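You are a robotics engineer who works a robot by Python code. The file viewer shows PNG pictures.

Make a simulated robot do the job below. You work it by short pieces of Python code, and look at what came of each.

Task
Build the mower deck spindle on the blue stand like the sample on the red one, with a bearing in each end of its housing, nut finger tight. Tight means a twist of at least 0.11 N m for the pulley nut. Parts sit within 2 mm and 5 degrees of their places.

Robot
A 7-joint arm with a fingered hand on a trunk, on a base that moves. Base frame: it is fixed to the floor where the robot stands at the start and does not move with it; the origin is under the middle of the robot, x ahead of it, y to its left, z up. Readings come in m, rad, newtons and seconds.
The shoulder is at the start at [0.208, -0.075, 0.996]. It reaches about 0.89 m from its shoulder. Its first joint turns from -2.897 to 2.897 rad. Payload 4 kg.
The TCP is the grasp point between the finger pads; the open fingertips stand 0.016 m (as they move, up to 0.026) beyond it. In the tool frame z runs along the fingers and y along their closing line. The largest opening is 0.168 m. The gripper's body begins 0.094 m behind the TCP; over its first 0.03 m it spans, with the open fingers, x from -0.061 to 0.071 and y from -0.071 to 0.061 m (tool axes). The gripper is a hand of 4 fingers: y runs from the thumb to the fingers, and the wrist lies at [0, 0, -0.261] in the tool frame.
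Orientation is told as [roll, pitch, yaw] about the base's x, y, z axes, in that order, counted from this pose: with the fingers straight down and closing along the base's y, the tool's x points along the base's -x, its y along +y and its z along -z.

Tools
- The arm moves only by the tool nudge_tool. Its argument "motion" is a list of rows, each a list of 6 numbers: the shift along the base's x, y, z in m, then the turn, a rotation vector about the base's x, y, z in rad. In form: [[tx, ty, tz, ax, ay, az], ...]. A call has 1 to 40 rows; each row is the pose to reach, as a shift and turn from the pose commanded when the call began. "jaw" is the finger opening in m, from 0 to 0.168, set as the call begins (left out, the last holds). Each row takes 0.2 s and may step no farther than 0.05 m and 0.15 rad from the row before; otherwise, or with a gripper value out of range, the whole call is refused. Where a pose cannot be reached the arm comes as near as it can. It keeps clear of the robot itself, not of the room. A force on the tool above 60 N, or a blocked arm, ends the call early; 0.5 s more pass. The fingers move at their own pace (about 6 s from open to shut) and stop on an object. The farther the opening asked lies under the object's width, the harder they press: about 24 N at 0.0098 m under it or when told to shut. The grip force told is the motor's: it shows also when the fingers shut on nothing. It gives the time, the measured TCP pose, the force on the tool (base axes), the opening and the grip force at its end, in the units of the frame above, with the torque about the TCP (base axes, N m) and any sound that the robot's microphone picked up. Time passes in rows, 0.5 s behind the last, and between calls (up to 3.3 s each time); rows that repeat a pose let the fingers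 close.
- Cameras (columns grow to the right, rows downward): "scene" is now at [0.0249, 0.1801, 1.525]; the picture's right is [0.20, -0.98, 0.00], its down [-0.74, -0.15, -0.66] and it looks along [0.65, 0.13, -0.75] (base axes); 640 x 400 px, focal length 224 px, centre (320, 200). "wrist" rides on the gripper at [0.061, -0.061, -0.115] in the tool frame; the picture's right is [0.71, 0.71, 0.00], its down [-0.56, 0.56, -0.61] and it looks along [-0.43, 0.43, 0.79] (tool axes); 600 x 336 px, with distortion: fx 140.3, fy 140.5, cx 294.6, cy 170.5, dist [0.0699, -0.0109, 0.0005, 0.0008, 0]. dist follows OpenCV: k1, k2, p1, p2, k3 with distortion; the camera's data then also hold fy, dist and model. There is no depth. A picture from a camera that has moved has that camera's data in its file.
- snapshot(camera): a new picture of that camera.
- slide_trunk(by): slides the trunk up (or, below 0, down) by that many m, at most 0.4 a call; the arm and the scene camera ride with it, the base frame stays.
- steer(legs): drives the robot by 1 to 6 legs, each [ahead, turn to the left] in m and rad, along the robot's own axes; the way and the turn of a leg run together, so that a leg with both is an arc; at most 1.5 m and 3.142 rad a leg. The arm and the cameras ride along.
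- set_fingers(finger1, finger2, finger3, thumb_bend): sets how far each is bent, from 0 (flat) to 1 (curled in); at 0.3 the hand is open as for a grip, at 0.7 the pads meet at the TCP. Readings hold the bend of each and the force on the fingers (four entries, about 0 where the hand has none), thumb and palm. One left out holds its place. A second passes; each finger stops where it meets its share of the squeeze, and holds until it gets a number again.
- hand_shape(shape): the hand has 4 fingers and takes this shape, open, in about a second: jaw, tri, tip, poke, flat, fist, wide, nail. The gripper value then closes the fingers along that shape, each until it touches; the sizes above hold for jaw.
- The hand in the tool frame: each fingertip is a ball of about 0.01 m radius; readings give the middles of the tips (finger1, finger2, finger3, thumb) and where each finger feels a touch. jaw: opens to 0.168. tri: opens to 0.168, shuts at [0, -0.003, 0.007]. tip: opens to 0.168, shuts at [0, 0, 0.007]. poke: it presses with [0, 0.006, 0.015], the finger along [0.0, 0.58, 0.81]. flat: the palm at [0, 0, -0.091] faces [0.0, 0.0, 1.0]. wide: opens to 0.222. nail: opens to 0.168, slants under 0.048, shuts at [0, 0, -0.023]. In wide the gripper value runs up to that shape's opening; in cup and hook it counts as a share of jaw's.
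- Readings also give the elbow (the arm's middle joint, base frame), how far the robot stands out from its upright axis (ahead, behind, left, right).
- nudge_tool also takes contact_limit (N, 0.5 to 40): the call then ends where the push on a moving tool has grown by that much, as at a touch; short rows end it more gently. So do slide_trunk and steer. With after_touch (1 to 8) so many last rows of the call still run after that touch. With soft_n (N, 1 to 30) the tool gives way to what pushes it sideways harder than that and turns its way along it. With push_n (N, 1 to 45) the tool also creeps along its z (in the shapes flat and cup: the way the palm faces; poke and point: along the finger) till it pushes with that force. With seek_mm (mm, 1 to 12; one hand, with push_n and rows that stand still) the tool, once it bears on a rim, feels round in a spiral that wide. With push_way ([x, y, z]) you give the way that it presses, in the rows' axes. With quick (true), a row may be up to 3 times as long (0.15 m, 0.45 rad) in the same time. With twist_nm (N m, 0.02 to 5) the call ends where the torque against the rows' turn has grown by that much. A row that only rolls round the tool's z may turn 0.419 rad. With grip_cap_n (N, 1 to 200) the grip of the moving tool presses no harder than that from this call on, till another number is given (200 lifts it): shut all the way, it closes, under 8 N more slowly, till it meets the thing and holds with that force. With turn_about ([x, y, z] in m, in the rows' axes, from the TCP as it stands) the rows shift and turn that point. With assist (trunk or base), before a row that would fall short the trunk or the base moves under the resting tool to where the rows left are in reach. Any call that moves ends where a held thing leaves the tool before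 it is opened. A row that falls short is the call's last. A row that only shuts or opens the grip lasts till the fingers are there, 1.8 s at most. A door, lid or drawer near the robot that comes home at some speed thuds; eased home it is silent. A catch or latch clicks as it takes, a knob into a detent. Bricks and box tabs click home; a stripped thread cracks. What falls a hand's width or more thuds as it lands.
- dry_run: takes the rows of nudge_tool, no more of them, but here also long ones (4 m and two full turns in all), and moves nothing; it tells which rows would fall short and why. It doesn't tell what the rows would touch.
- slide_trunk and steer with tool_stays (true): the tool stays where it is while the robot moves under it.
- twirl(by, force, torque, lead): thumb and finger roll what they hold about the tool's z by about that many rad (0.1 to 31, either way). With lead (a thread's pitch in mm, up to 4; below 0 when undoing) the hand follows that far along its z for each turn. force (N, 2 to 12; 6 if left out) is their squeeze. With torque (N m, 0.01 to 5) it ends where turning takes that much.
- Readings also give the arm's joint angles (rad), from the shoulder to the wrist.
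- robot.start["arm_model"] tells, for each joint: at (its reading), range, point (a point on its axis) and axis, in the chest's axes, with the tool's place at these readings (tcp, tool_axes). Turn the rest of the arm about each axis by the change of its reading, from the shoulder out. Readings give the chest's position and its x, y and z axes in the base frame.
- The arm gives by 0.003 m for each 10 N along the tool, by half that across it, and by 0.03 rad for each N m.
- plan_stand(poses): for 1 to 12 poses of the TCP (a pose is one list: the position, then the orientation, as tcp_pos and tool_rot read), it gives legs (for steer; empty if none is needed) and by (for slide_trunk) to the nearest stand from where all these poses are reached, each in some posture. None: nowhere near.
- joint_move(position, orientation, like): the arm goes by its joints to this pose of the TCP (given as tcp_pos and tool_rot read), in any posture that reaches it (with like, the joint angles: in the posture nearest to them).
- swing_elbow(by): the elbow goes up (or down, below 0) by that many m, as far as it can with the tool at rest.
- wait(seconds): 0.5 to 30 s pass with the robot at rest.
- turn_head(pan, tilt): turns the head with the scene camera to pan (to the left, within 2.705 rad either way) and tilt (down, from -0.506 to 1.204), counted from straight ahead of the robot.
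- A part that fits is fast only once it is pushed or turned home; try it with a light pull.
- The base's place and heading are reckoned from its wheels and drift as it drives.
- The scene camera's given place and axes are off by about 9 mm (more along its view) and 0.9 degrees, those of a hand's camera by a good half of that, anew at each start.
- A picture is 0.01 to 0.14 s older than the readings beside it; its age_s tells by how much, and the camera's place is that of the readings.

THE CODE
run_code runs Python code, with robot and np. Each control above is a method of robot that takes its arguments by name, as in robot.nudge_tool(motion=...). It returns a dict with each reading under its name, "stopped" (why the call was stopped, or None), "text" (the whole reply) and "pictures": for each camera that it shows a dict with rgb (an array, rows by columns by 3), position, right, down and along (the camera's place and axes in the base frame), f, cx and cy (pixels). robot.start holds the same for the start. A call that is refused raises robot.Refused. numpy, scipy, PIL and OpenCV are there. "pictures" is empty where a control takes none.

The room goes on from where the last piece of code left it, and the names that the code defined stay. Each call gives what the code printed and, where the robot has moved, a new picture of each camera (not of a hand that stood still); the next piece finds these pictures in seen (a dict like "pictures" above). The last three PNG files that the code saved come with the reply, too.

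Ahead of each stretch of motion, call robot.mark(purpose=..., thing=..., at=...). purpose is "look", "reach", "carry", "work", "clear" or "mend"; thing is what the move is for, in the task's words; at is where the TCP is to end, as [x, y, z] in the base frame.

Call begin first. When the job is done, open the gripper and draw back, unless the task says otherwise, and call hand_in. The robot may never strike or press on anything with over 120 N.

Request:
begin()

```text
The code runs in /workdir/runs/start0.
t: 0.0
tcp_pos: [0.488, -0.1168, 1.1189]
tool_rot: [0.002, 0.001, 0.0]
contact_force: [-0.3, -0.1, -0.5]
wrist_torque: [0.01, -0.01, 0.0]
opening: 0.1679
grasp_force: 0.0
shape: jaw
bend: [0.3, 0.3, 0.3, 0.3]
finger forces: [0.0, 0.1, 0.0, 0.1, 0.0, 0.0]
fingertips: [[0.0922, 0.0002, 0.0067], [-0.0001, 0.0928, 0.0073], [-0.0932, -0.0006, 0.0074], [0.0001, -0.0933, 0.007]]
joint angles: [0.471, -0.337, -0.145, 1.709, 0.056, 1.58, -1.761]
elbow: [0.2055, -0.0736, 1.3426]
trunk travel left (down, up): [-0.56, 0.03]
robot x, y, heading: [-0.0021, -0.0008, 0.003]
stands out: [0.593, 0.255, 0.267, 0.267]
chest position: [-0.0003, -0.0, 1.0762]
chest axes: [[1.0, 0.0, 0.0], [0.0, 1.0, 0.0], [0.0, 0.0, 1.0]]
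head pan, tilt: [0.199, 0.85]
at 0 s; pictures: scene, wrist
```

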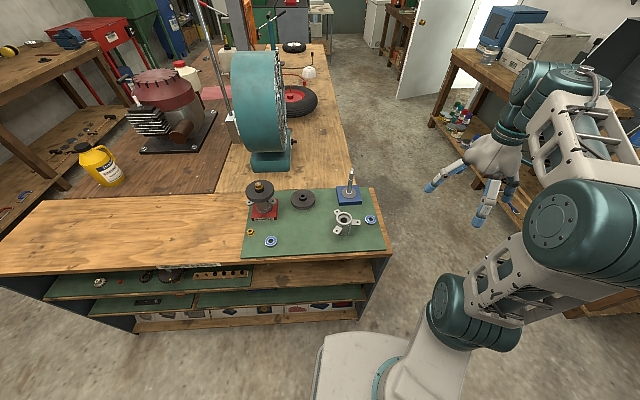

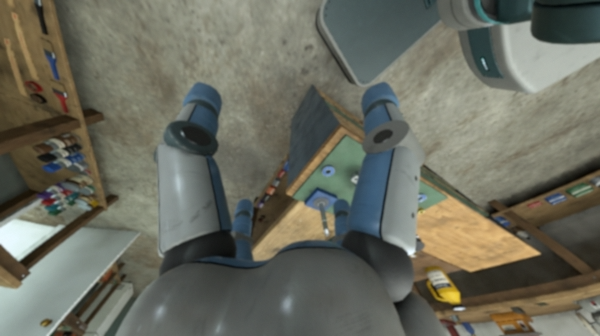

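```python
from PIL import Image
import cv2, json
s=robot.start
for k,v in s.items():
    if k not in('pictures','text'): print(k,v)
for c,p in s['pictures'].items():
    print(c,{k:v for k,v in p.items() if k!='rgb'})
def crop(p,x0,y0,x1,y1,sc,name):
    im=Image.fromarray(p['rgb'] if isinstance(p,dict) else p).crop((x0,y0,x1,y1)).resize((int((x1-x0)*sc),int((y1-y0)*sc)),Image.BICUBIC); im.save(name)
crop(s['pictures']['scene'],230,155,400,270,7,'a.png')
```

```text
stopped None
t 0.0
tcp_pos [0.488, -0.1168, 1.1189]
tool_rot [0.002, 0.001, 0.0]
contact_force [-0.3, -0.1, -0.5]
wrist_torque [0.01, -0.01, 0.0]
opening 0.1679
grasp_force 0.0
shape jaw
bend [0.3, 0.3, 0.3, 0.3]
finger forces [0.0, 0.1, 0.0, 0.1, 0.0, 0.0]
fingertips [[0.0922, 0.0002, 0.0067], [-0.0001, 0.0928, 0.0073], [-0.0932, -0.0006, 0.0074], [0.0001, -0.0933, 0.007]]
joint angles [0.471, -0.337, -0.145, 1.709, 0.056, 1.58, -1.761]
elbow [0.2055, -0.0736, 1.3426]
trunk travel left (down, up) [-0.56, 0.03]
robot x, y, heading [-0.0021, -0.0008, 0.003]
stands out [0.593, 0.255, 0.267, 0.267]
chest position [-0.0003, -0.0, 1.0762]
chest axes [[1.0, 0.0, 0.0], [0.0, 1.0, 0.0], [0.0, 0.0, 1.0]]
head pan, tilt [0.199, 0.85]
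arm_model {'at': [0.47106, -0.33755, -0.14521, 1.70798, 0.05585, 1.579, -1.76016], 'range': [[-2.86234, 2.86234], [-2.35619, 2.35619], [-1.46608, 2.05949], [0.03491, 2.56563], [-1.46608, 1.46608], [-2.00713, 2.00713], [-3.00197, 3.00197]], 'point': [[0.06, 0.0, -0.1597], [0.2079, -0.0753, -0.0797], [0.2079, -0.0753, 0.0001], [0.2055, -0.075, 0.2648], [0.4149, -0.1031, 0.3025], [0.4884, -0.1172, 0.3031], [0.4884, -0.1172, 0.2331]], 'axis': [[0.0, 0.0, -1.0], [0.0, 0.0, -1.0], [0.133, 0.9911, 0.0], [0.133, 0.9911, 0.0], [0.0081, -0.0011, -1.0], [0.1882, 0.9821, 0.0005], [0.0, 0.0005, -1.0]], 'slides': [False, False, False, False, False, False, False], 'tcp': [0.4884, -0.1171, 0.0423], 'tool_axes': [[-1.0, -0.0001, 0.0], [-0.0001, 1.0, 0.0005], [0.0, 0.0005, -1.0]]}
scene {'position': array([0.0249, 0.1801, 1.525 ]), 'right': array([ 0.1978, -0.9802,  0.    ]), 'down': array([-0.7366, -0.1486, -0.6598]), 'along': array([ 0.6467,  0.1305, -0.7515]), 'f': 224.2, 'cx': 320.0, 'cy': 200.0, 'age_s': 0.033}
wrist {'position': array([ 0.4264, -0.1773,  1.2336]), 'right': array([-7.072e-01,  7.071e-01,  1.000e-04]), 'down': array([0.5572, 0.5573, 0.6156]), 'along': array([ 0.4352,  0.4354, -0.7881]), 'f': 140.3, 'cx': 294.6, 'cy': 170.5, 'fy': 140.5, 'dist': array([ 0.0699, -0.0109,  0.0005,  0.0008,  0.    ]), 'model': 'radial', 'age_s': 0.031}
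at 0 s; pictures: a.png
```

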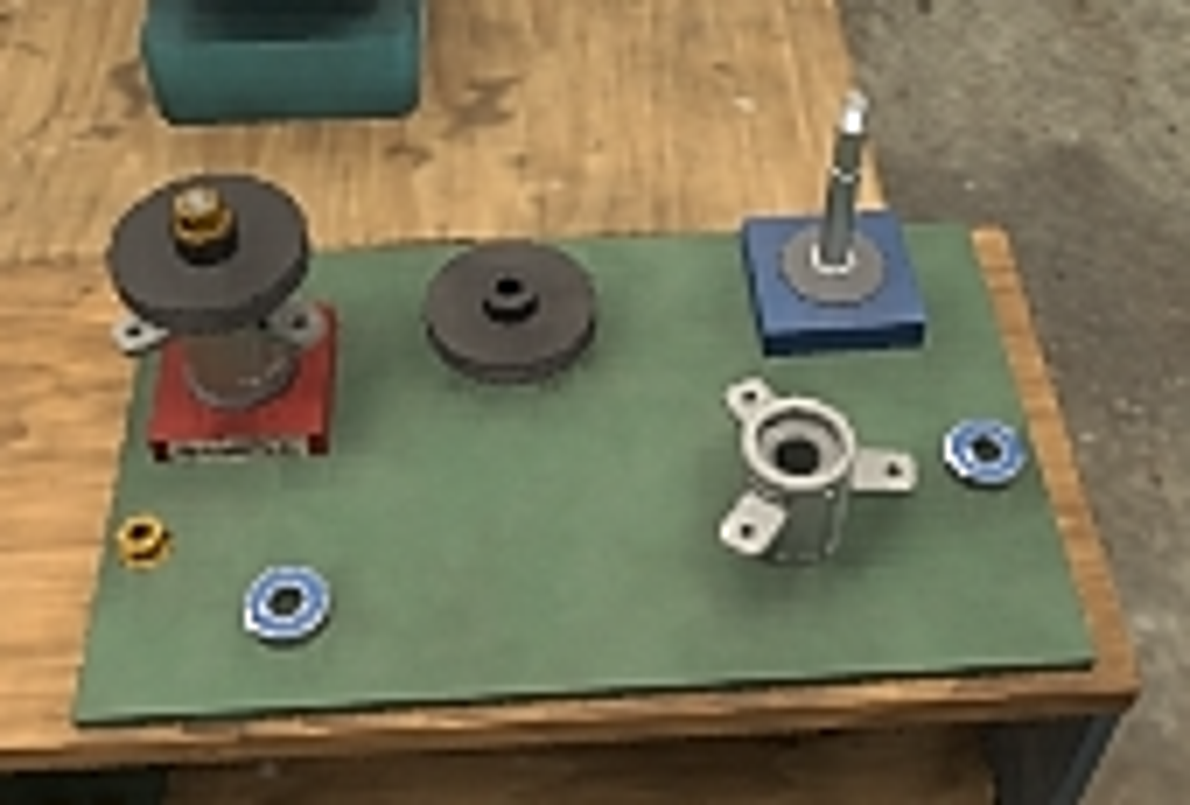

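```python
def snap(cam,n=1):
    ps=[robot.snapshot(camera=cam) for i in range(n)]
    p=dict(ps[0]['pictures'][cam]); p['rgb']=np.mean([q['pictures'][cam]['rgb'].astype(float) for q in ps],0).round().astype(np.uint8)
    return p
def ray(p,u,v):
    if 'dist' in p:
        K=np.array([[p['f'],0,p['cx']],[0,p['fy'],p['cy']],[0,0,1.]])
        x,y=cv2.undistortPointsIter(np.array([[[u,v]]],float),K,np.array(p['dist'],float),None,None,(3,100,1e-9))[0,0]
    else: x,y=(u-p['cx'])/p['f'],(v-p['cy'])/p['f']
    d=np.array(p['along'])+x*np.array(p['right'])+y*np.array(p['down']); return d/np.linalg.norm(d)
def onz(p,u,v,z):
    d=ray(p,u,v); o=np.array(p['position']); return o+d*(z-o[2])/d[2]
def proj(p,X):
    X=np.atleast_2d(X)-np.array(p['position']); c=np.stack([X@p['right'],X@p['down'],X@p['along']],1)
    x,y=c[:,0]/c[:,2],c[:,1]/c[:,2]
    if 'dist' in p:
        k1,k2,p1,p2,k3=p['dist']; r2=x*x+y*y; g=1+k1*r2+k2*r2*r2+k3*r2**3
        x,y=x*g+2*p1*x*y+p2*(r2+2*x*x),y*g+p1*(r2+2*y*y)+2*p2*x*y
    return np.stack([p['f']*x+p['cx'],p.get('fy',p['f'])*y+p['cy']],1)
def tri(obs):
    A=np.zeros((3,3));b=np.zeros(3)
    for p,u,v in obs:
        d=ray(p,u,v);M=np.eye(3)-np.outer(d,d);A+=M;b+=M@p['position']
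    X=np.linalg.solve(A,b); return X,[np.round(proj(p,X)[0]-[u,v],1) for p,u,v in obs]
np.set_printoptions(precision=4,suppress=True)
S0=snap('scene',6);W0=snap('wrist',6)
print(robot.snapshot(camera='scene')['text'])
crop(S0,236,172,296,252,14,'a.png');crop(S0,322,162,386,242,14,'b.png');crop(W0,280,120,460,260,7,'c.png')
```

```text
taken
at 0 s; pictures: a.png, b.png, c.png
```

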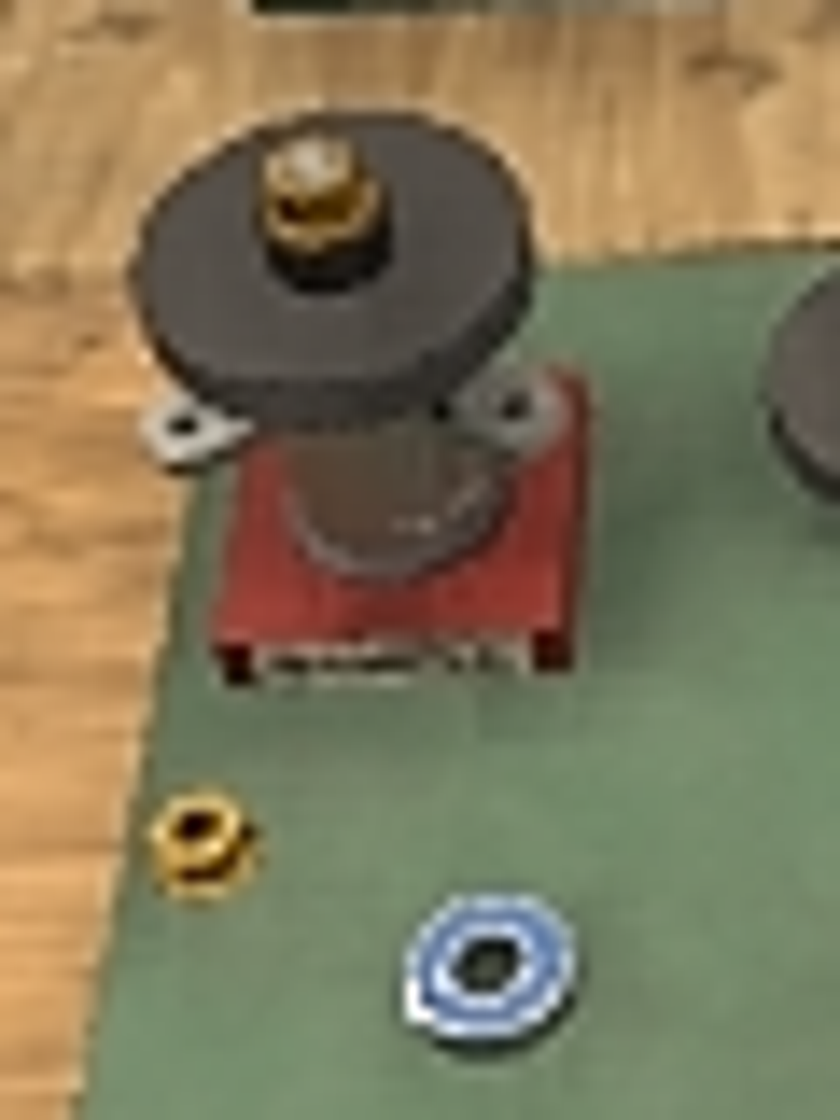

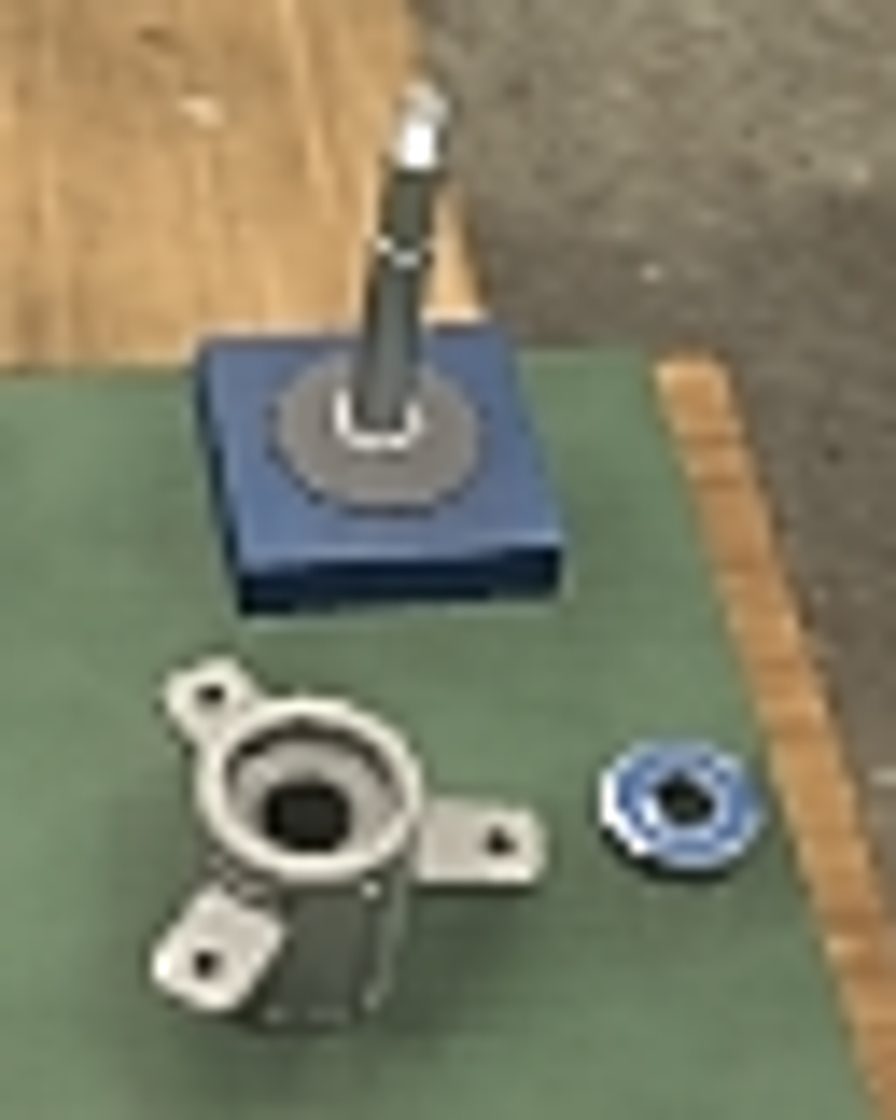

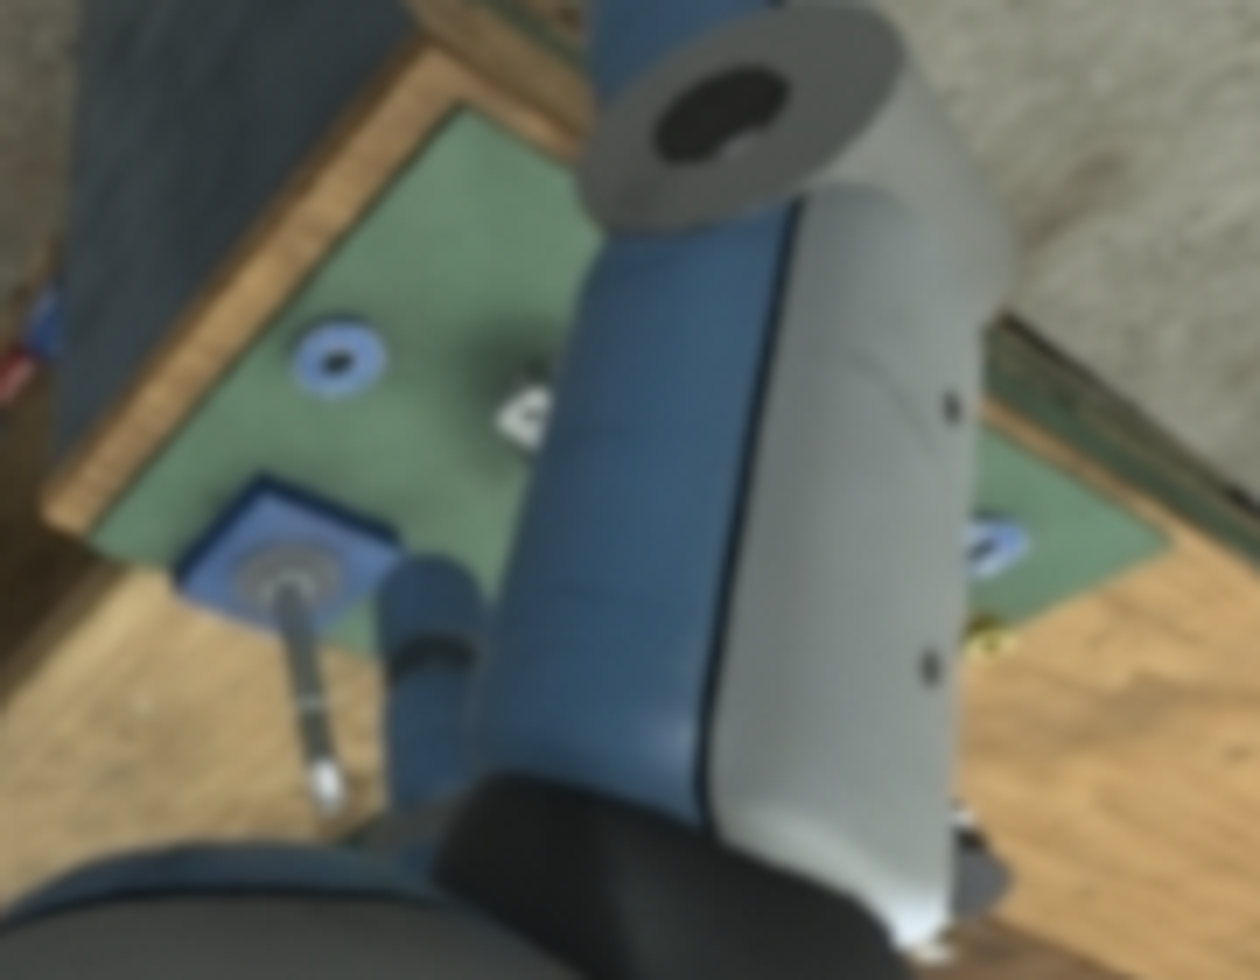

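```python
A=lambda x,y:(S0,236+x/14,172+y/14)
B=lambda x,y:(S0,322+x/14,162+y/14)
Z=lambda x,y:(S0,230+x/7,155+y/7)
C=lambda x,y:(W0,280+x/7,120+y/7)
for n,o in dict(b1=[B(683,799),C(338,361)],tip=[B(424,103),C(329,800)],base=[B(379,420),C(288,583)],matNR=[Z(1095,660),C(463,104)],matFR=[Z(968,226),C(88,545)],matNL=[Z(75,719),C(1175,543)],b2=[A(489,965),C(982,548)],nut=[A(200,835),C(985,637)],stNR=[B(563,540),C(265,493)],stFR=[B(500,322),C(183,587)],ring=[B(403,248),C(310,703)]).items():
    print(n,*tri(o))
```

```text
b1 [0.5439 0.0981 0.8708] [array([-0.5, -2.2]), array([ 0.7, -2.4])]
tip [0.648  0.1883 1.0047] [array([ 0.2, -2.3]), array([ 0.9, -2.7])]
base [0.6484 0.1894 0.8871] [array([-0.1, -2.1]), array([ 0.7, -2.1])]
matNR [0.4371 0.0393 0.8555] [array([-0.9, -1.8]), array([ 0.7, -2.4])]
matFR [0.7224 0.1137 0.859 ] [array([-0. , -2.6]), array([ 1.1, -2.7])]
matNL [0.3151 0.5038 0.8601] [array([-0.6, -3.4]), array([ 1.2, -2.8])]
b2 [0.3854 0.423  0.8736] [array([-0.5, -2.8]), array([ 0.9, -2.5])]
nut [0.4091 0.5074 0.8703] [array([-0.4, -2.9]), array([ 0.8, -2.5])]
stNR [0.6188 0.135  0.8798] [array([-0.2, -1.9]), array([ 0.7, -2. ])]
stFR [0.6965 0.1588 0.8824] [array([-0. , -1.6]), array([ 0.6, -1.6])]
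ring [0.6476 0.189  0.9566] [array([ 0.1, -2.6]), array([ 1. , -2.9])]
at 0 s; pictures: none, as the robot has not moved
```

```python
zm=0.859
for n,o,z in [('b1',B(683,799),zm+.012),('b2',A(489,965),zm+.012),('nut',A(197,825),zm+.013),('pul',Z(508,288),zm+.028),('htop',B(309,786),zm+.07),('hbotfront',B(325,1020),zm),('e1',B(210,693),zm+.055),('e2',B(500,843),zm+.055),('e3',B(207,963),zm+.055),('base',B(379,420),.887),('tip',B(424,103),1.005),('stip',A(313,160),1.005)]:
    print(n,onz(*o,z))
p0=np.array(s['tcp_pos'])
rows=[list(np.array(p)-p0)+[0,0,0] for p in [(0.385,0.423,0.95),(0.385,0.423,0.88),(0.5,0.3,1.05),(0.648,0.189,1.1),(0.648,0.189,0.91),(0.648,0.189,1.05),(0.409,0.507,1.0),(0.409,0.507,0.86)]]
print(robot.dry_run(motion=rows)['text'])
```

```text
b1 [0.5341 0.0957 0.871 ]
b2 [0.3766 0.4185 0.871 ]
nut [0.3996 0.5023 0.872 ]
pul [0.58   0.3605 0.887 ]
htop [0.4754 0.1899 0.929 ]
hbotfront [0.4572 0.1779 0.859 ]
e1 [0.5103 0.2179 0.914 ]
e2 [0.4789 0.1434 0.914 ]
e3 [0.4315 0.2067 0.914 ]
base [0.6372 0.1877 0.887 ]
tip [0.635  0.1877 1.005 ]
stip [0.5035 0.4842 1.005 ]
every row is in reach
fingertips at the last pose, as now bent (base frame): [[0.316, 0.507, 0.852], [0.409, 0.6, 0.852], [0.502, 0.507, 0.852], [0.409, 0.414, 0.852]]
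at 0 s; pictures: scene, wrist
```

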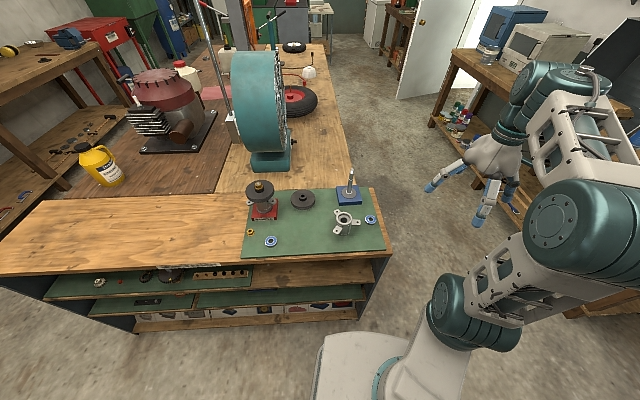

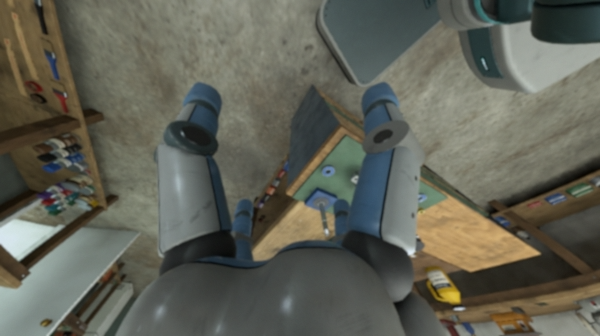

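```python
from scipy.spatial.transform import Rotation as Rot
from scipy.interpolate import PchipInterpolator
cmd={'p':np.array([0.488,-0.1168,1.1189]),'R':Rot.identity()}
LOG=[]
def brief(r):
    for k in ['stopped','t','tcp_pos','tool_rot','contact_force','wrist_torque','opening','grasp_force','finger forces','fingertips','joint angles']:
        if k in r: print(k,r[k],end='; ')
    print()
def plan(wps,v=0.2,w=0.55,minrows=2):
    # wps: [x,y,z,yaw] absolute; smooth path, eased ends
    y0=cmd.get('yaw',0.0)
    P=np.array([list(cmd['p'])+[y0]]+[list(q) for q in wps],float)
    d=np.maximum(np.linalg.norm(np.diff(P[:,:3],axis=0),axis=1)/v,np.abs(np.diff(P[:,3]))/w)+1e-6
    T=np.r_[0,np.cumsum(d)]; f=PchipInterpolator(T,P,axis=0)
    tt=np.linspace(0,T[-1],600); Q=f(tt)
    L=np.r_[0,np.cumsum(np.maximum(np.linalg.norm(np.diff(Q[:,:3],axis=0),axis=1)/v,np.abs(np.diff(Q[:,3]))/w)+1e-9)]
    n=max(minrows,int(np.ceil(L[-1]/0.2))+2)
    sp=np.minimum(1,np.minimum(np.arange(1,n+1),np.arange(n,0,-1))/3.); u=np.cumsum(sp)/sp.sum()
    Q=f(np.interp(u*L[-1],L,tt))
    return [[*map(float,q[:3]-P[0,:3]),0.,0.,float(q[3]-y0)] for q in Q],P[-1]
def go(wps,v=0.2,w=0.55,hold=0,minrows=2,full=False,**kw):
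    rows,end=plan(wps,v,w,minrows); rows+= [rows[-1]]*hold
    r=robot.nudge_tool(motion=rows,**kw); LOG.append(r)
    if r['stopped'] or 'push_n' in kw or 'soft_n' in kw:
        cmd['p']=np.array(r['tcp_pos']); cmd['yaw']=r['tool_rot'][2]
    else: cmd['p']=end[:3].copy(); cmd['yaw']=end[3]
    print(r['text']) if full else brief(r)
    return r
V={'S0':S0,'W0':W0}; RD={'0':s}
def keep(n,r,k=4):
    V['W'+n]=snap('wrist',k);V['S'+n]=snap('scene',k);RD[n]=r
robot.mark(purpose='reach',thing='lower bearing',at=[0.385,0.423,0.885])
r=go([[0.457,0.05,1.05,0]],jaw=0.135,full=True); keep('1',r)
crop(V['W1'],150,60,500,300,4,'a.png')
```

```text
t: 1.9
tcp_pos: [0.4577, 0.0507, 1.048]
tool_rot: [0.0, 0.001, 0.0]
contact_force: [0.0, 0.1, 0.6]
wrist_torque: [-0.02, 0.01, 0.01]
opening: 0.1357
grasp_force: 0.1
shape: jaw
bend: [0.38, 0.38, 0.38, 0.38]
finger forces: [0.0, 0.0, 0.0, 0.0, 0.0, 0.1]
fingertips: [[0.0773, 0.0002, 0.0072], [0.0, 0.0769, 0.0059], [-0.0779, -0.0002, 0.0071], [0.0001, -0.0775, 0.0068]]
joint angles: [0.136, -0.44, -0.302, 2.094, 0.005, 1.349, -1.271]
elbow: [0.1837, -0.0345, 1.3395]
joints allow a turn about the tool's z of: [4.712, -1.92]
trunk travel left (down, up): [-0.56, 0.03]
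robot x, y, heading: [-0.0021, -0.0008, 0.003]
stands out: [0.553, 0.255, 0.267, 0.267]
chest position: [-0.0002, -0.0, 1.0762]
chest axes: [[1.0, 0.0, -0.0001], [0.0, 1.0, 0.0], [0.0001, 0.0, 1.0]]
head pan, tilt: [0.199, 0.85]
at 2 s; pictures: scene, wrist, a.png
```

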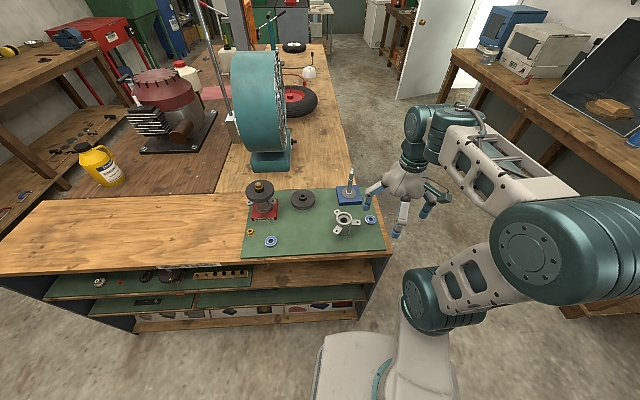

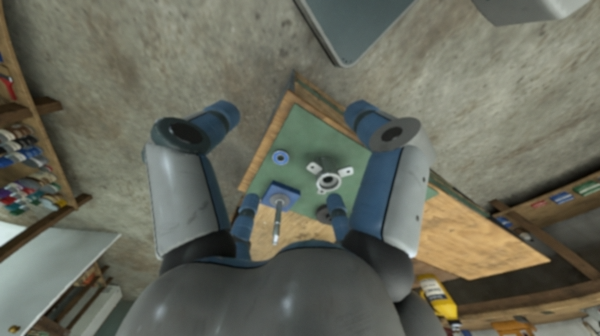

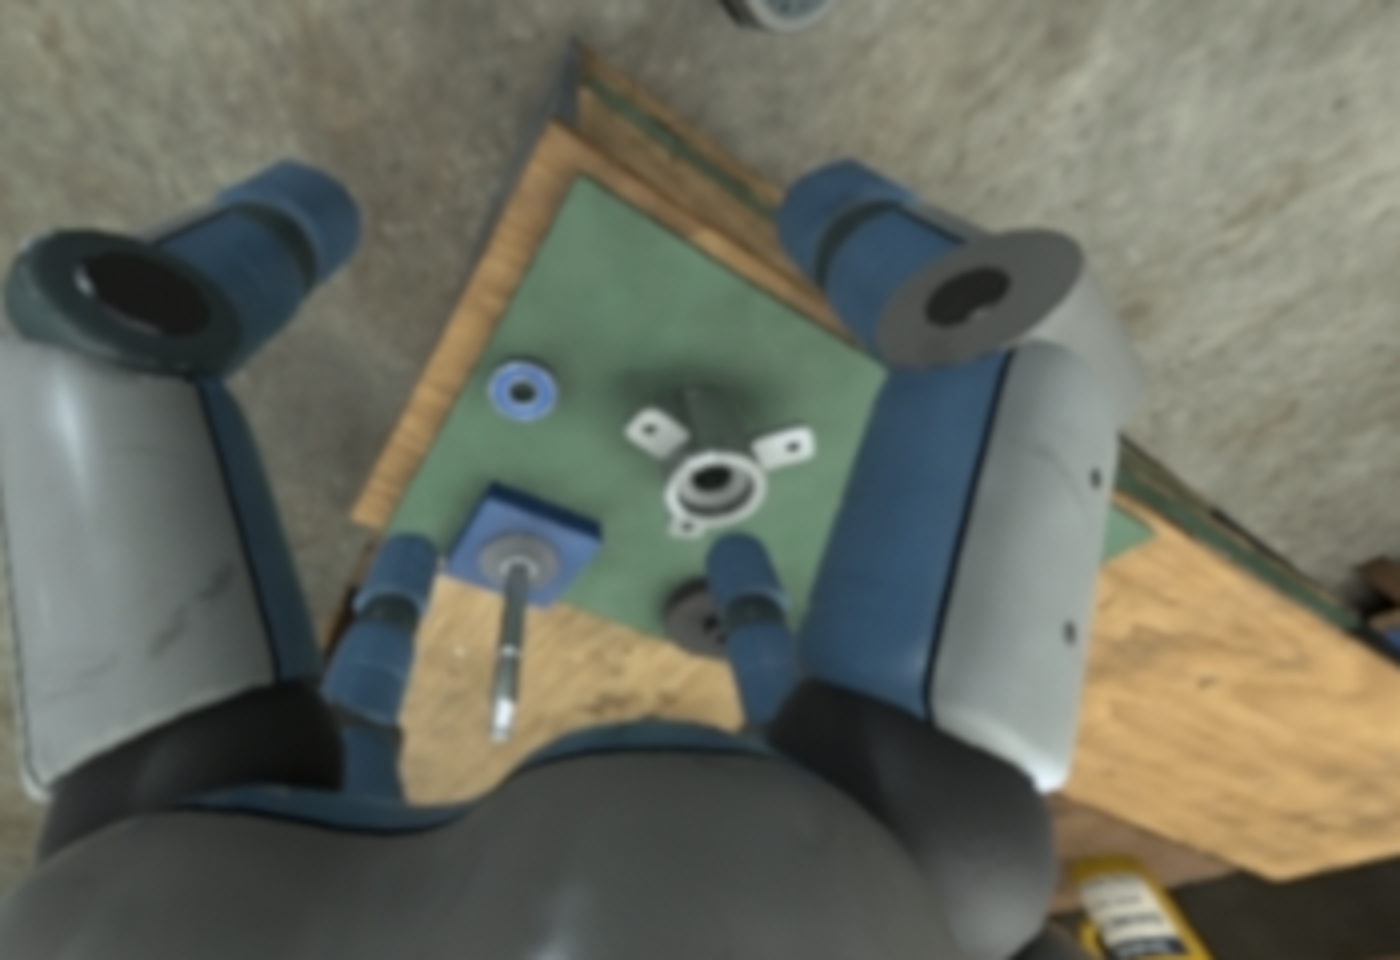

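```python
r=go([[0.405,0.32,0.985,0]],jaw=0.10,full=True); keep('2',r)
crop(V['W2'],200,80,400,280,6,'a.png')
```

```text
t: 4.5
tcp_pos: [0.4045, 0.3196, 0.9828]
tool_rot: [0.002, 0.001, 0.0]
contact_force: [0.1, 0.1, -0.4]
wrist_torque: [0.05, 0.0, 0.03]
opening: 0.099
grasp_force: 0.0
shape: jaw
bend: [0.46, 0.46, 0.46, 0.46]
finger forces: [0.1, 0.0, 0.1, 0.1, 0.1, 0.1]
fingertips: [[0.0587, 0.0, 0.0069], [-0.0004, 0.0585, 0.0071], [-0.0587, 0.0004, 0.0066], [0.0003, -0.0593, 0.0056]]
joint angles: [-0.421, -0.497, 0.033, 1.99, 0.0, 1.119, -0.653]
elbow: [0.2405, 0.102, 1.3393]
joints allow a turn about the tool's z of: [4.014, -2.443]
trunk travel left (down, up): [-0.56, 0.03]
robot x, y, heading: [-0.0021, -0.0008, 0.003]
stands out: [0.497, 0.255, 0.413, 0.267]
chest position: [-0.0003, 0.0001, 1.0762]
chest axes: [[1.0, 0.0, 0.0], [0.0, 1.0, -0.0001], [0.0, 0.0001, 1.0]]
head pan, tilt: [0.199, 0.85]
at 4 s; pictures: scene, wrist, a.png
```

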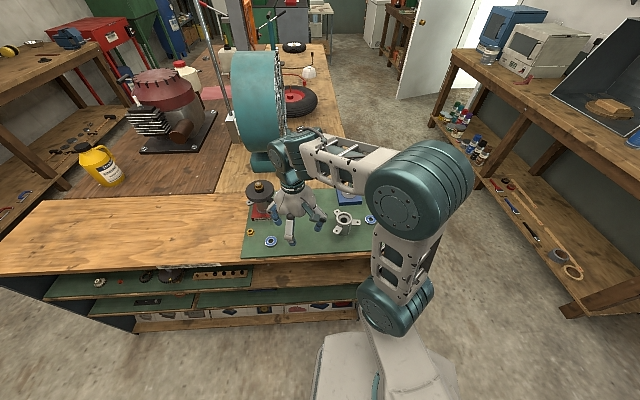

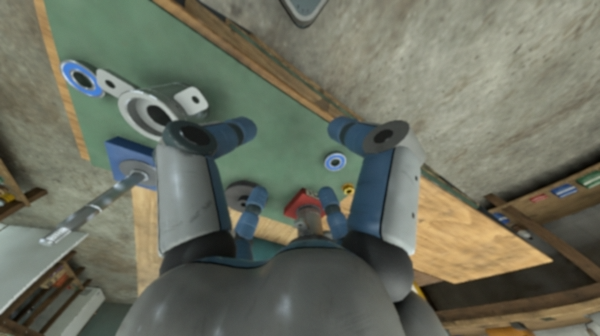

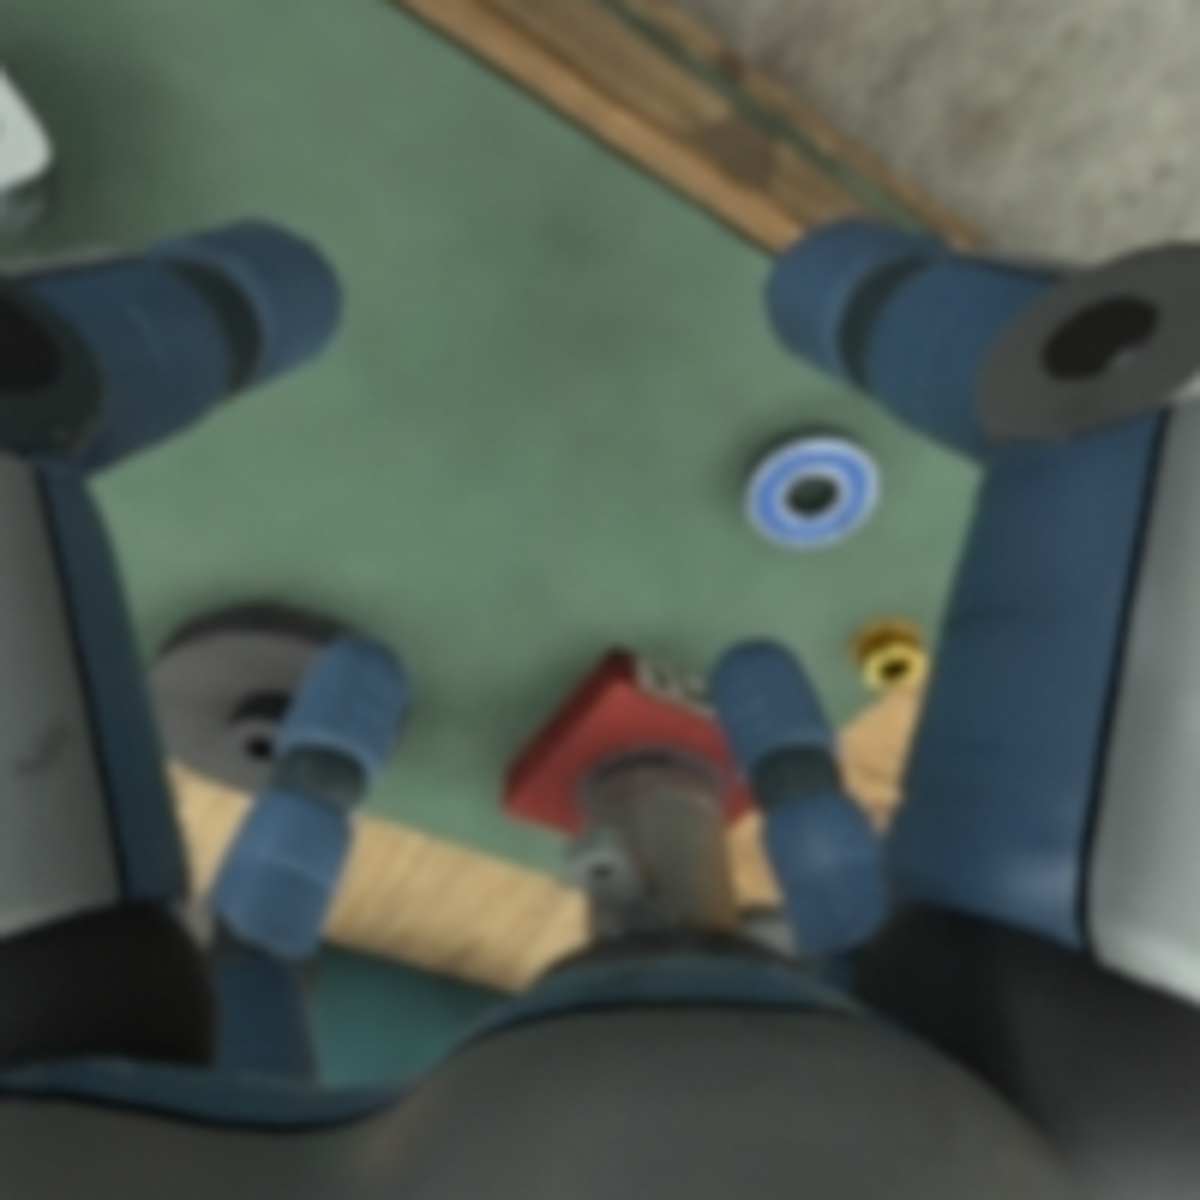

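```python
crop(V['W2'],20,40,220,260,6,'a.png');crop(V['W1'],255,135,365,255,10,'b.png');crop(V['S2'],240,180,390,265,9,'c.png')
```

```text
at 4 s; pictures: a.png, b.png, c.png
```

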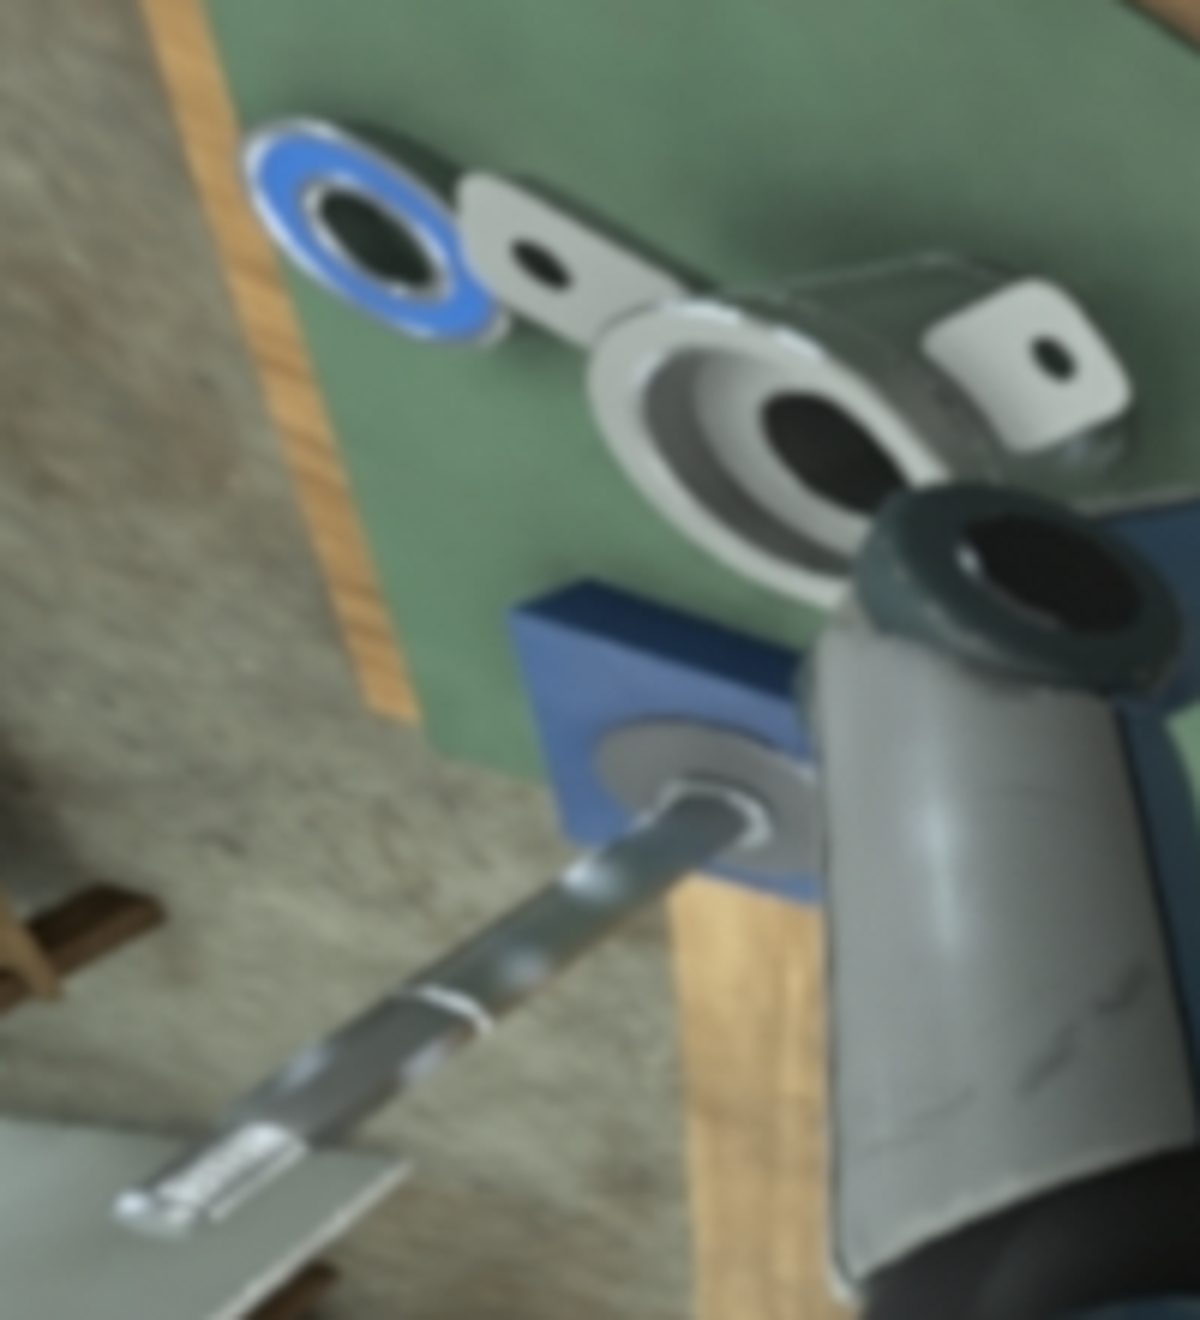

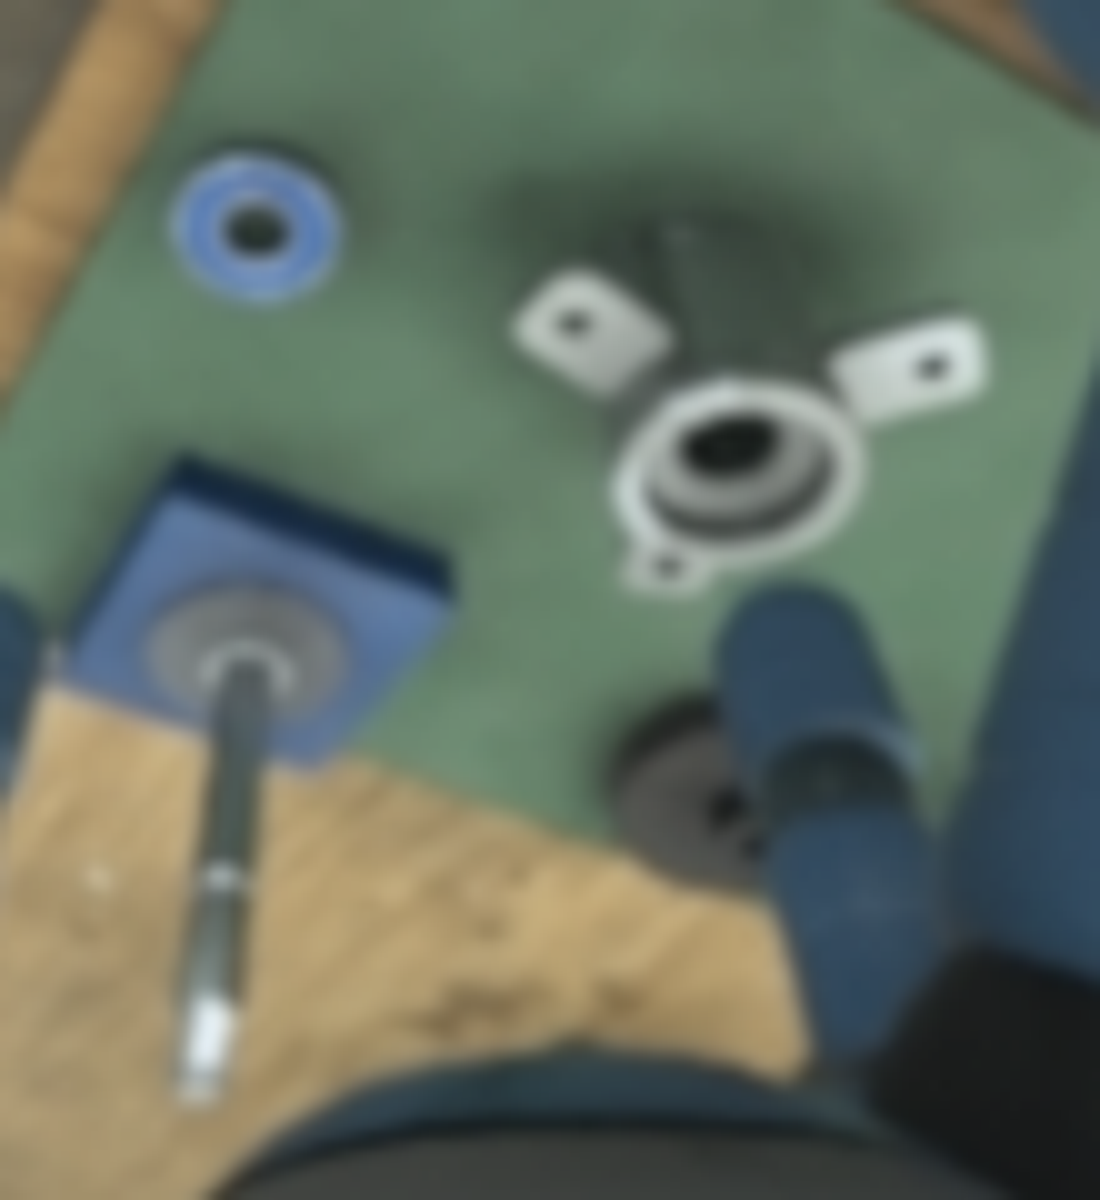

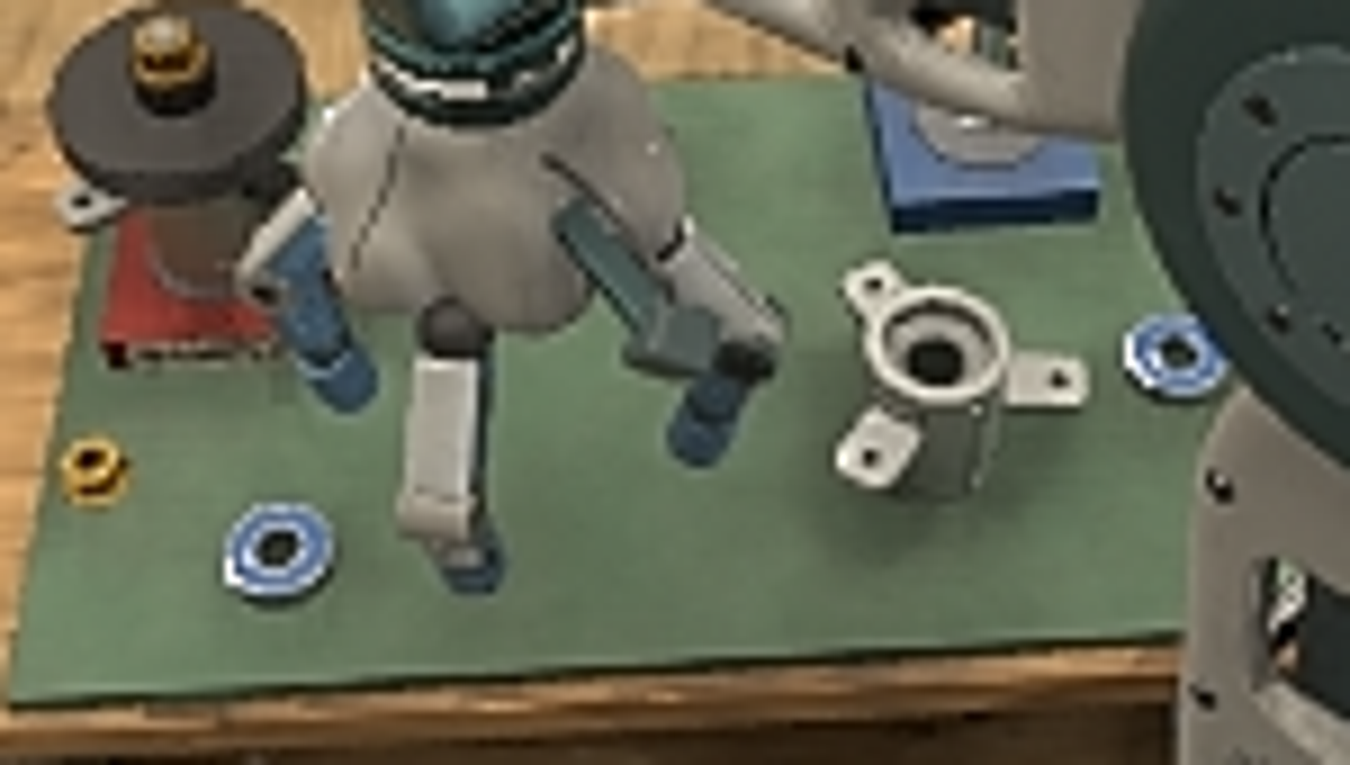

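```python
from scipy.optimize import least_squares
OBS=[]
def ob(view,x0,y0,sc,sig=0.4,**pts):
    for n,(x,y) in pts.items(): OBS.append((view,n,x0+x/sc,y0+y/sc,sig))
ob('S0',322,162,14,0.3,b1=(681,802),base=(379,417),stNR=(563,540),stFR=(500,322),stNL=(241,566),stFL=(205,340),htop=(309,786),e1=(210,693),e2=(500,843),e3=(207,963),spot=(203,111))
ob('S0',322,162,14,0.6,tip=(424,103))
ob('S0',236,172,14,0.3,b2=(489,965),nut=(196,826),se=(514,407),rNR=(573,628))
ob('S0',230,155,7,0.4,matNR=(1095,659),matFR=(968,226),matNL=(75,719),pul=(508,288))
ob('W0',280,120,7,0.4,b1=(338,361),base=(288,586),matNR=(463,106),matFR=(88,545),matNL=(1175,543),b2=(982,548),stNR=(265,493),stFR=(183,587),spot=(140,705))
ob('W0',280,120,7,0.8,tip=(329,803))
ob('W1',255,135,10,0.3,b1=(257,229),base=(246,673),stNR=(172,487),stNL=(455,603),stFL=(313,775),htop=(740,471),e1=(668,567),e2=(575,323),e3=(932,367),spot=(98,878))
ob('W1',255,135,10,0.6,tip=(198,1092))
ob('W1',150,60,4,0.5,matNR=(580,176),matNL=(1160,538))
ob('W2',20,40,6,0.5,b1=(376,238),e2=(541,265),e3=(1053,358),stNR=(511,612),base=(712,820),matFR=(430,752))
ob('W2',20,40,6,1.2,tip=(152,1213))
ob('W2',200,80,6,0.3,b2=(812,493),nut=(893,667),pul=(260,747),se=(601,872),rNR=(626,680))
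TIP=[]
def Rtool(r): return Rot.from_euler('xyz',r['tool_rot']).as_matrix()@np.diag([-1.,1,-1])
def tipob(view,x0,y0,sc,sig,d):
    r=RD[view[1:]]
    for i,(x,y) in d.items(): TIP.append((view,np.array(r['tcp_pos'])+Rtool(r)@np.array(r['fingertips'][i]),x0+x/sc,y0+y/sc,sig))
tipob('W2',200,80,6,1.0,{3:(268,297),0:(843,295),2:(360,687),1:(759,688)})
tipob('S2',240,180,9,0.6,{1:(348,385),0:(472,563),3:(697,437)})
def corr(p,d):
    M=np.stack([p['right'],p['down'],p['along']],1); M2=M@Rot.from_rotvec(d[:3]).as_matrix()
    q=dict(p); q['right'],q['down'],q['along']=M2.T; q['position']=np.array(p['position'])+M@d[3:6]; return q
CAL={'S':np.zeros(6),'W':np.zeros(6)}
def cam(v): return corr(V[v],CAL[v[0]])
def bundle(verbose=True):
    names=sorted({o[1] for o in OBS if sum(q[1]==o[1] for q in OBS)>1}); O=[o for o in OBS if o[1] in names]
    X0=[tri([(cam(o[0]),o[2],o[3]) for o in O if o[1]==n])[0] for n in names]
    def res(x):
        cs={v:corr(V[v],x[:6] if v[0]=='S' else x[6:12]) for v in {o[0] for o in O+TIP}}; X=x[12:].reshape(-1,3)
        e=[(proj(cs[v],X[names.index(n)])[0]-[u,w])/sg for v,n,u,w,sg in O]+[(proj(cs[v],P)[0]-[u,w])/sg for v,P,u,w,sg in TIP]
        return np.r_[np.ravel(e),x[:3]/0.012,x[3:6]/0.007,x[6:9]/0.008,x[9:12]/0.004]
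    o=least_squares(res,np.r_[CAL['S'],CAL['W'],np.ravel(X0)],loss='soft_l1',x_scale=0.001)
    CAL['S'],CAL['W']=o.x[:6],o.x[6:12]; sd=np.sqrt(np.diag(np.linalg.inv(o.jac.T@o.jac)))
    L=dict(zip(names,o.x[12:].reshape(-1,3))); e=res(o.x)
    if verbose:
        print(CAL,sd[:12],'rms',np.sqrt(np.mean(e**2)))
        for i,n in enumerate(names): print(n,L[n],sd[12+3*i:15+3*i])
        for i,q in enumerate(O+TIP):
            if np.abs(e[2*i:2*i+2]).max()>1.5 or i>=len(O): print(q[0],q[1],e[2*i:2*i+2]*q[4])
    return L
L=bundle()
```

```text
{'S': array([ 0.0147,  0.0103,  0.0122, -0.0014, -0.0029,  0.0068]), 'W': array([ 0.001 , -0.002 ,  0.0011,  0.0017, -0.0042, -0.0004])} [0.0066 0.0055 0.003  0.0041 0.0047 0.0035 0.005  0.003  0.0035 0.0007
 0.0009 0.0013] rms 0.6413704412055431
b1 [0.5439 0.0928 0.8794] [0.0013 0.0011 0.0014]
b2 [0.3916 0.4144 0.882 ] [0.0012 0.0017 0.0027]
base [0.6486 0.1829 0.899 ] [0.0014 0.0012 0.0019]
e1 [0.5248 0.2147 0.9196] [0.0014 0.0014 0.002 ]
e2 [0.4921 0.1417 0.9192] [0.001  0.0009 0.0013]
e3 [0.4452 0.2054 0.9194] [0.001  0.0008 0.0014]
htop [0.4865 0.187  0.9361] [0.0012 0.0013 0.0019]
matFR [0.7216 0.1079 0.8685] [0.0021 0.0016 0.0023]
matNL [0.3224 0.4939 0.8701] [0.0015 0.0028 0.0031]
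matNR [0.4393 0.0361 0.8656] [0.0015 0.0012 0.0025]
nut [0.4161 0.498  0.8813] [0.0016 0.003  0.0033]
pul [0.5943 0.3532 0.8979] [0.0077 0.003  0.0065]
rNR [0.4739 0.4174 0.9034] [0.0028 0.0029 0.004 ]
se [0.5043 0.4352 0.9509] [0.0027 0.0026 0.0027]
spot [0.8194 0.2527 0.8566] [0.0037 0.0023 0.0037]
stFL [0.6765 0.2347 0.8927] [0.0026 0.0018 0.0029]
stFR [0.6947 0.152  0.8937] [0.0027 0.0018 0.0041]
stNL [0.5952 0.2138 0.8877] [0.002  0.0016 0.0026]
stNR [0.6184 0.1288 0.8884] [0.0014 0.0012 0.0018]
tip [0.6484 0.1824 1.0118] [0.0017 0.0013 0.0019]
S0 stNR [0.035  0.4723]
S0 rNR [-0.0271  0.4928]
W0 stFR [-0.1628  1.002 ]
W1 stNR [-0.0184  0.7433]
W1 tip [ 0.1321 -0.9142]
W1 matNL [-0.4749 -1.1201]
W2 [0.4042 0.2603 0.9771] [ 0.2954 -0.43  ]
W2 [0.3458 0.3196 0.976 ] [-0.1067 -0.0596]
W2 [0.4632 0.32   0.9761] [ 0.5226 -0.0008]
W2 [0.4049 0.3781 0.9758] [ 0.1725 -0.488 ]
S2 [0.4049 0.3781 0.9758] [ 0.2678 -0.4208]
S2 [0.3458 0.3196 0.976 ] [ 0.1398 -0.4182]
S2 [0.4042 0.2603 0.9771] [-0.1579 -0.3805]
at 4 s; pictures: none, as the robot has not moved
```

```python
robot.mark(purpose='reach',thing='lower bearing',at=[0.392,0.414,0.886])
r=go([[0.394,0.40,0.945,0],[0.392,0.4148,0.918,0]],v=0.12,jaw=0.062); keep('3',r)
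crop(V['W3'],200,80,400,280,6,'a.png');crop(V['W3'],0,0,200,260,5,'b.png');crop(V['S3'],225,180,325,280,10,'c.png')
```

```text
stopped None; t 6.4; tcp_pos [0.3935, 0.4146, 0.9164]; tool_rot [0.002, 0.001, 0.0]; contact_force [-0.1, -0.1, 0.4]; wrist_torque [-0.01, 0.02, 0.02]; opening 0.0611; grasp_force 0.0; finger forces [0.1, 0.0, 0.1, 0.0, 0.0, 0.0]; fingertips [[0.0403, 0.0001, 0.0075], [0.0009, 0.0393, 0.0075], [-0.0401, -0.0011, 0.007], [-0.0001, -0.0409, 0.0067]]; joint angles [-0.562, -0.476, 0.346, 1.829, 0.0, 0.967, -0.532];
at 6 s; pictures: scene, wrist, a.png, b.png, c.png
```

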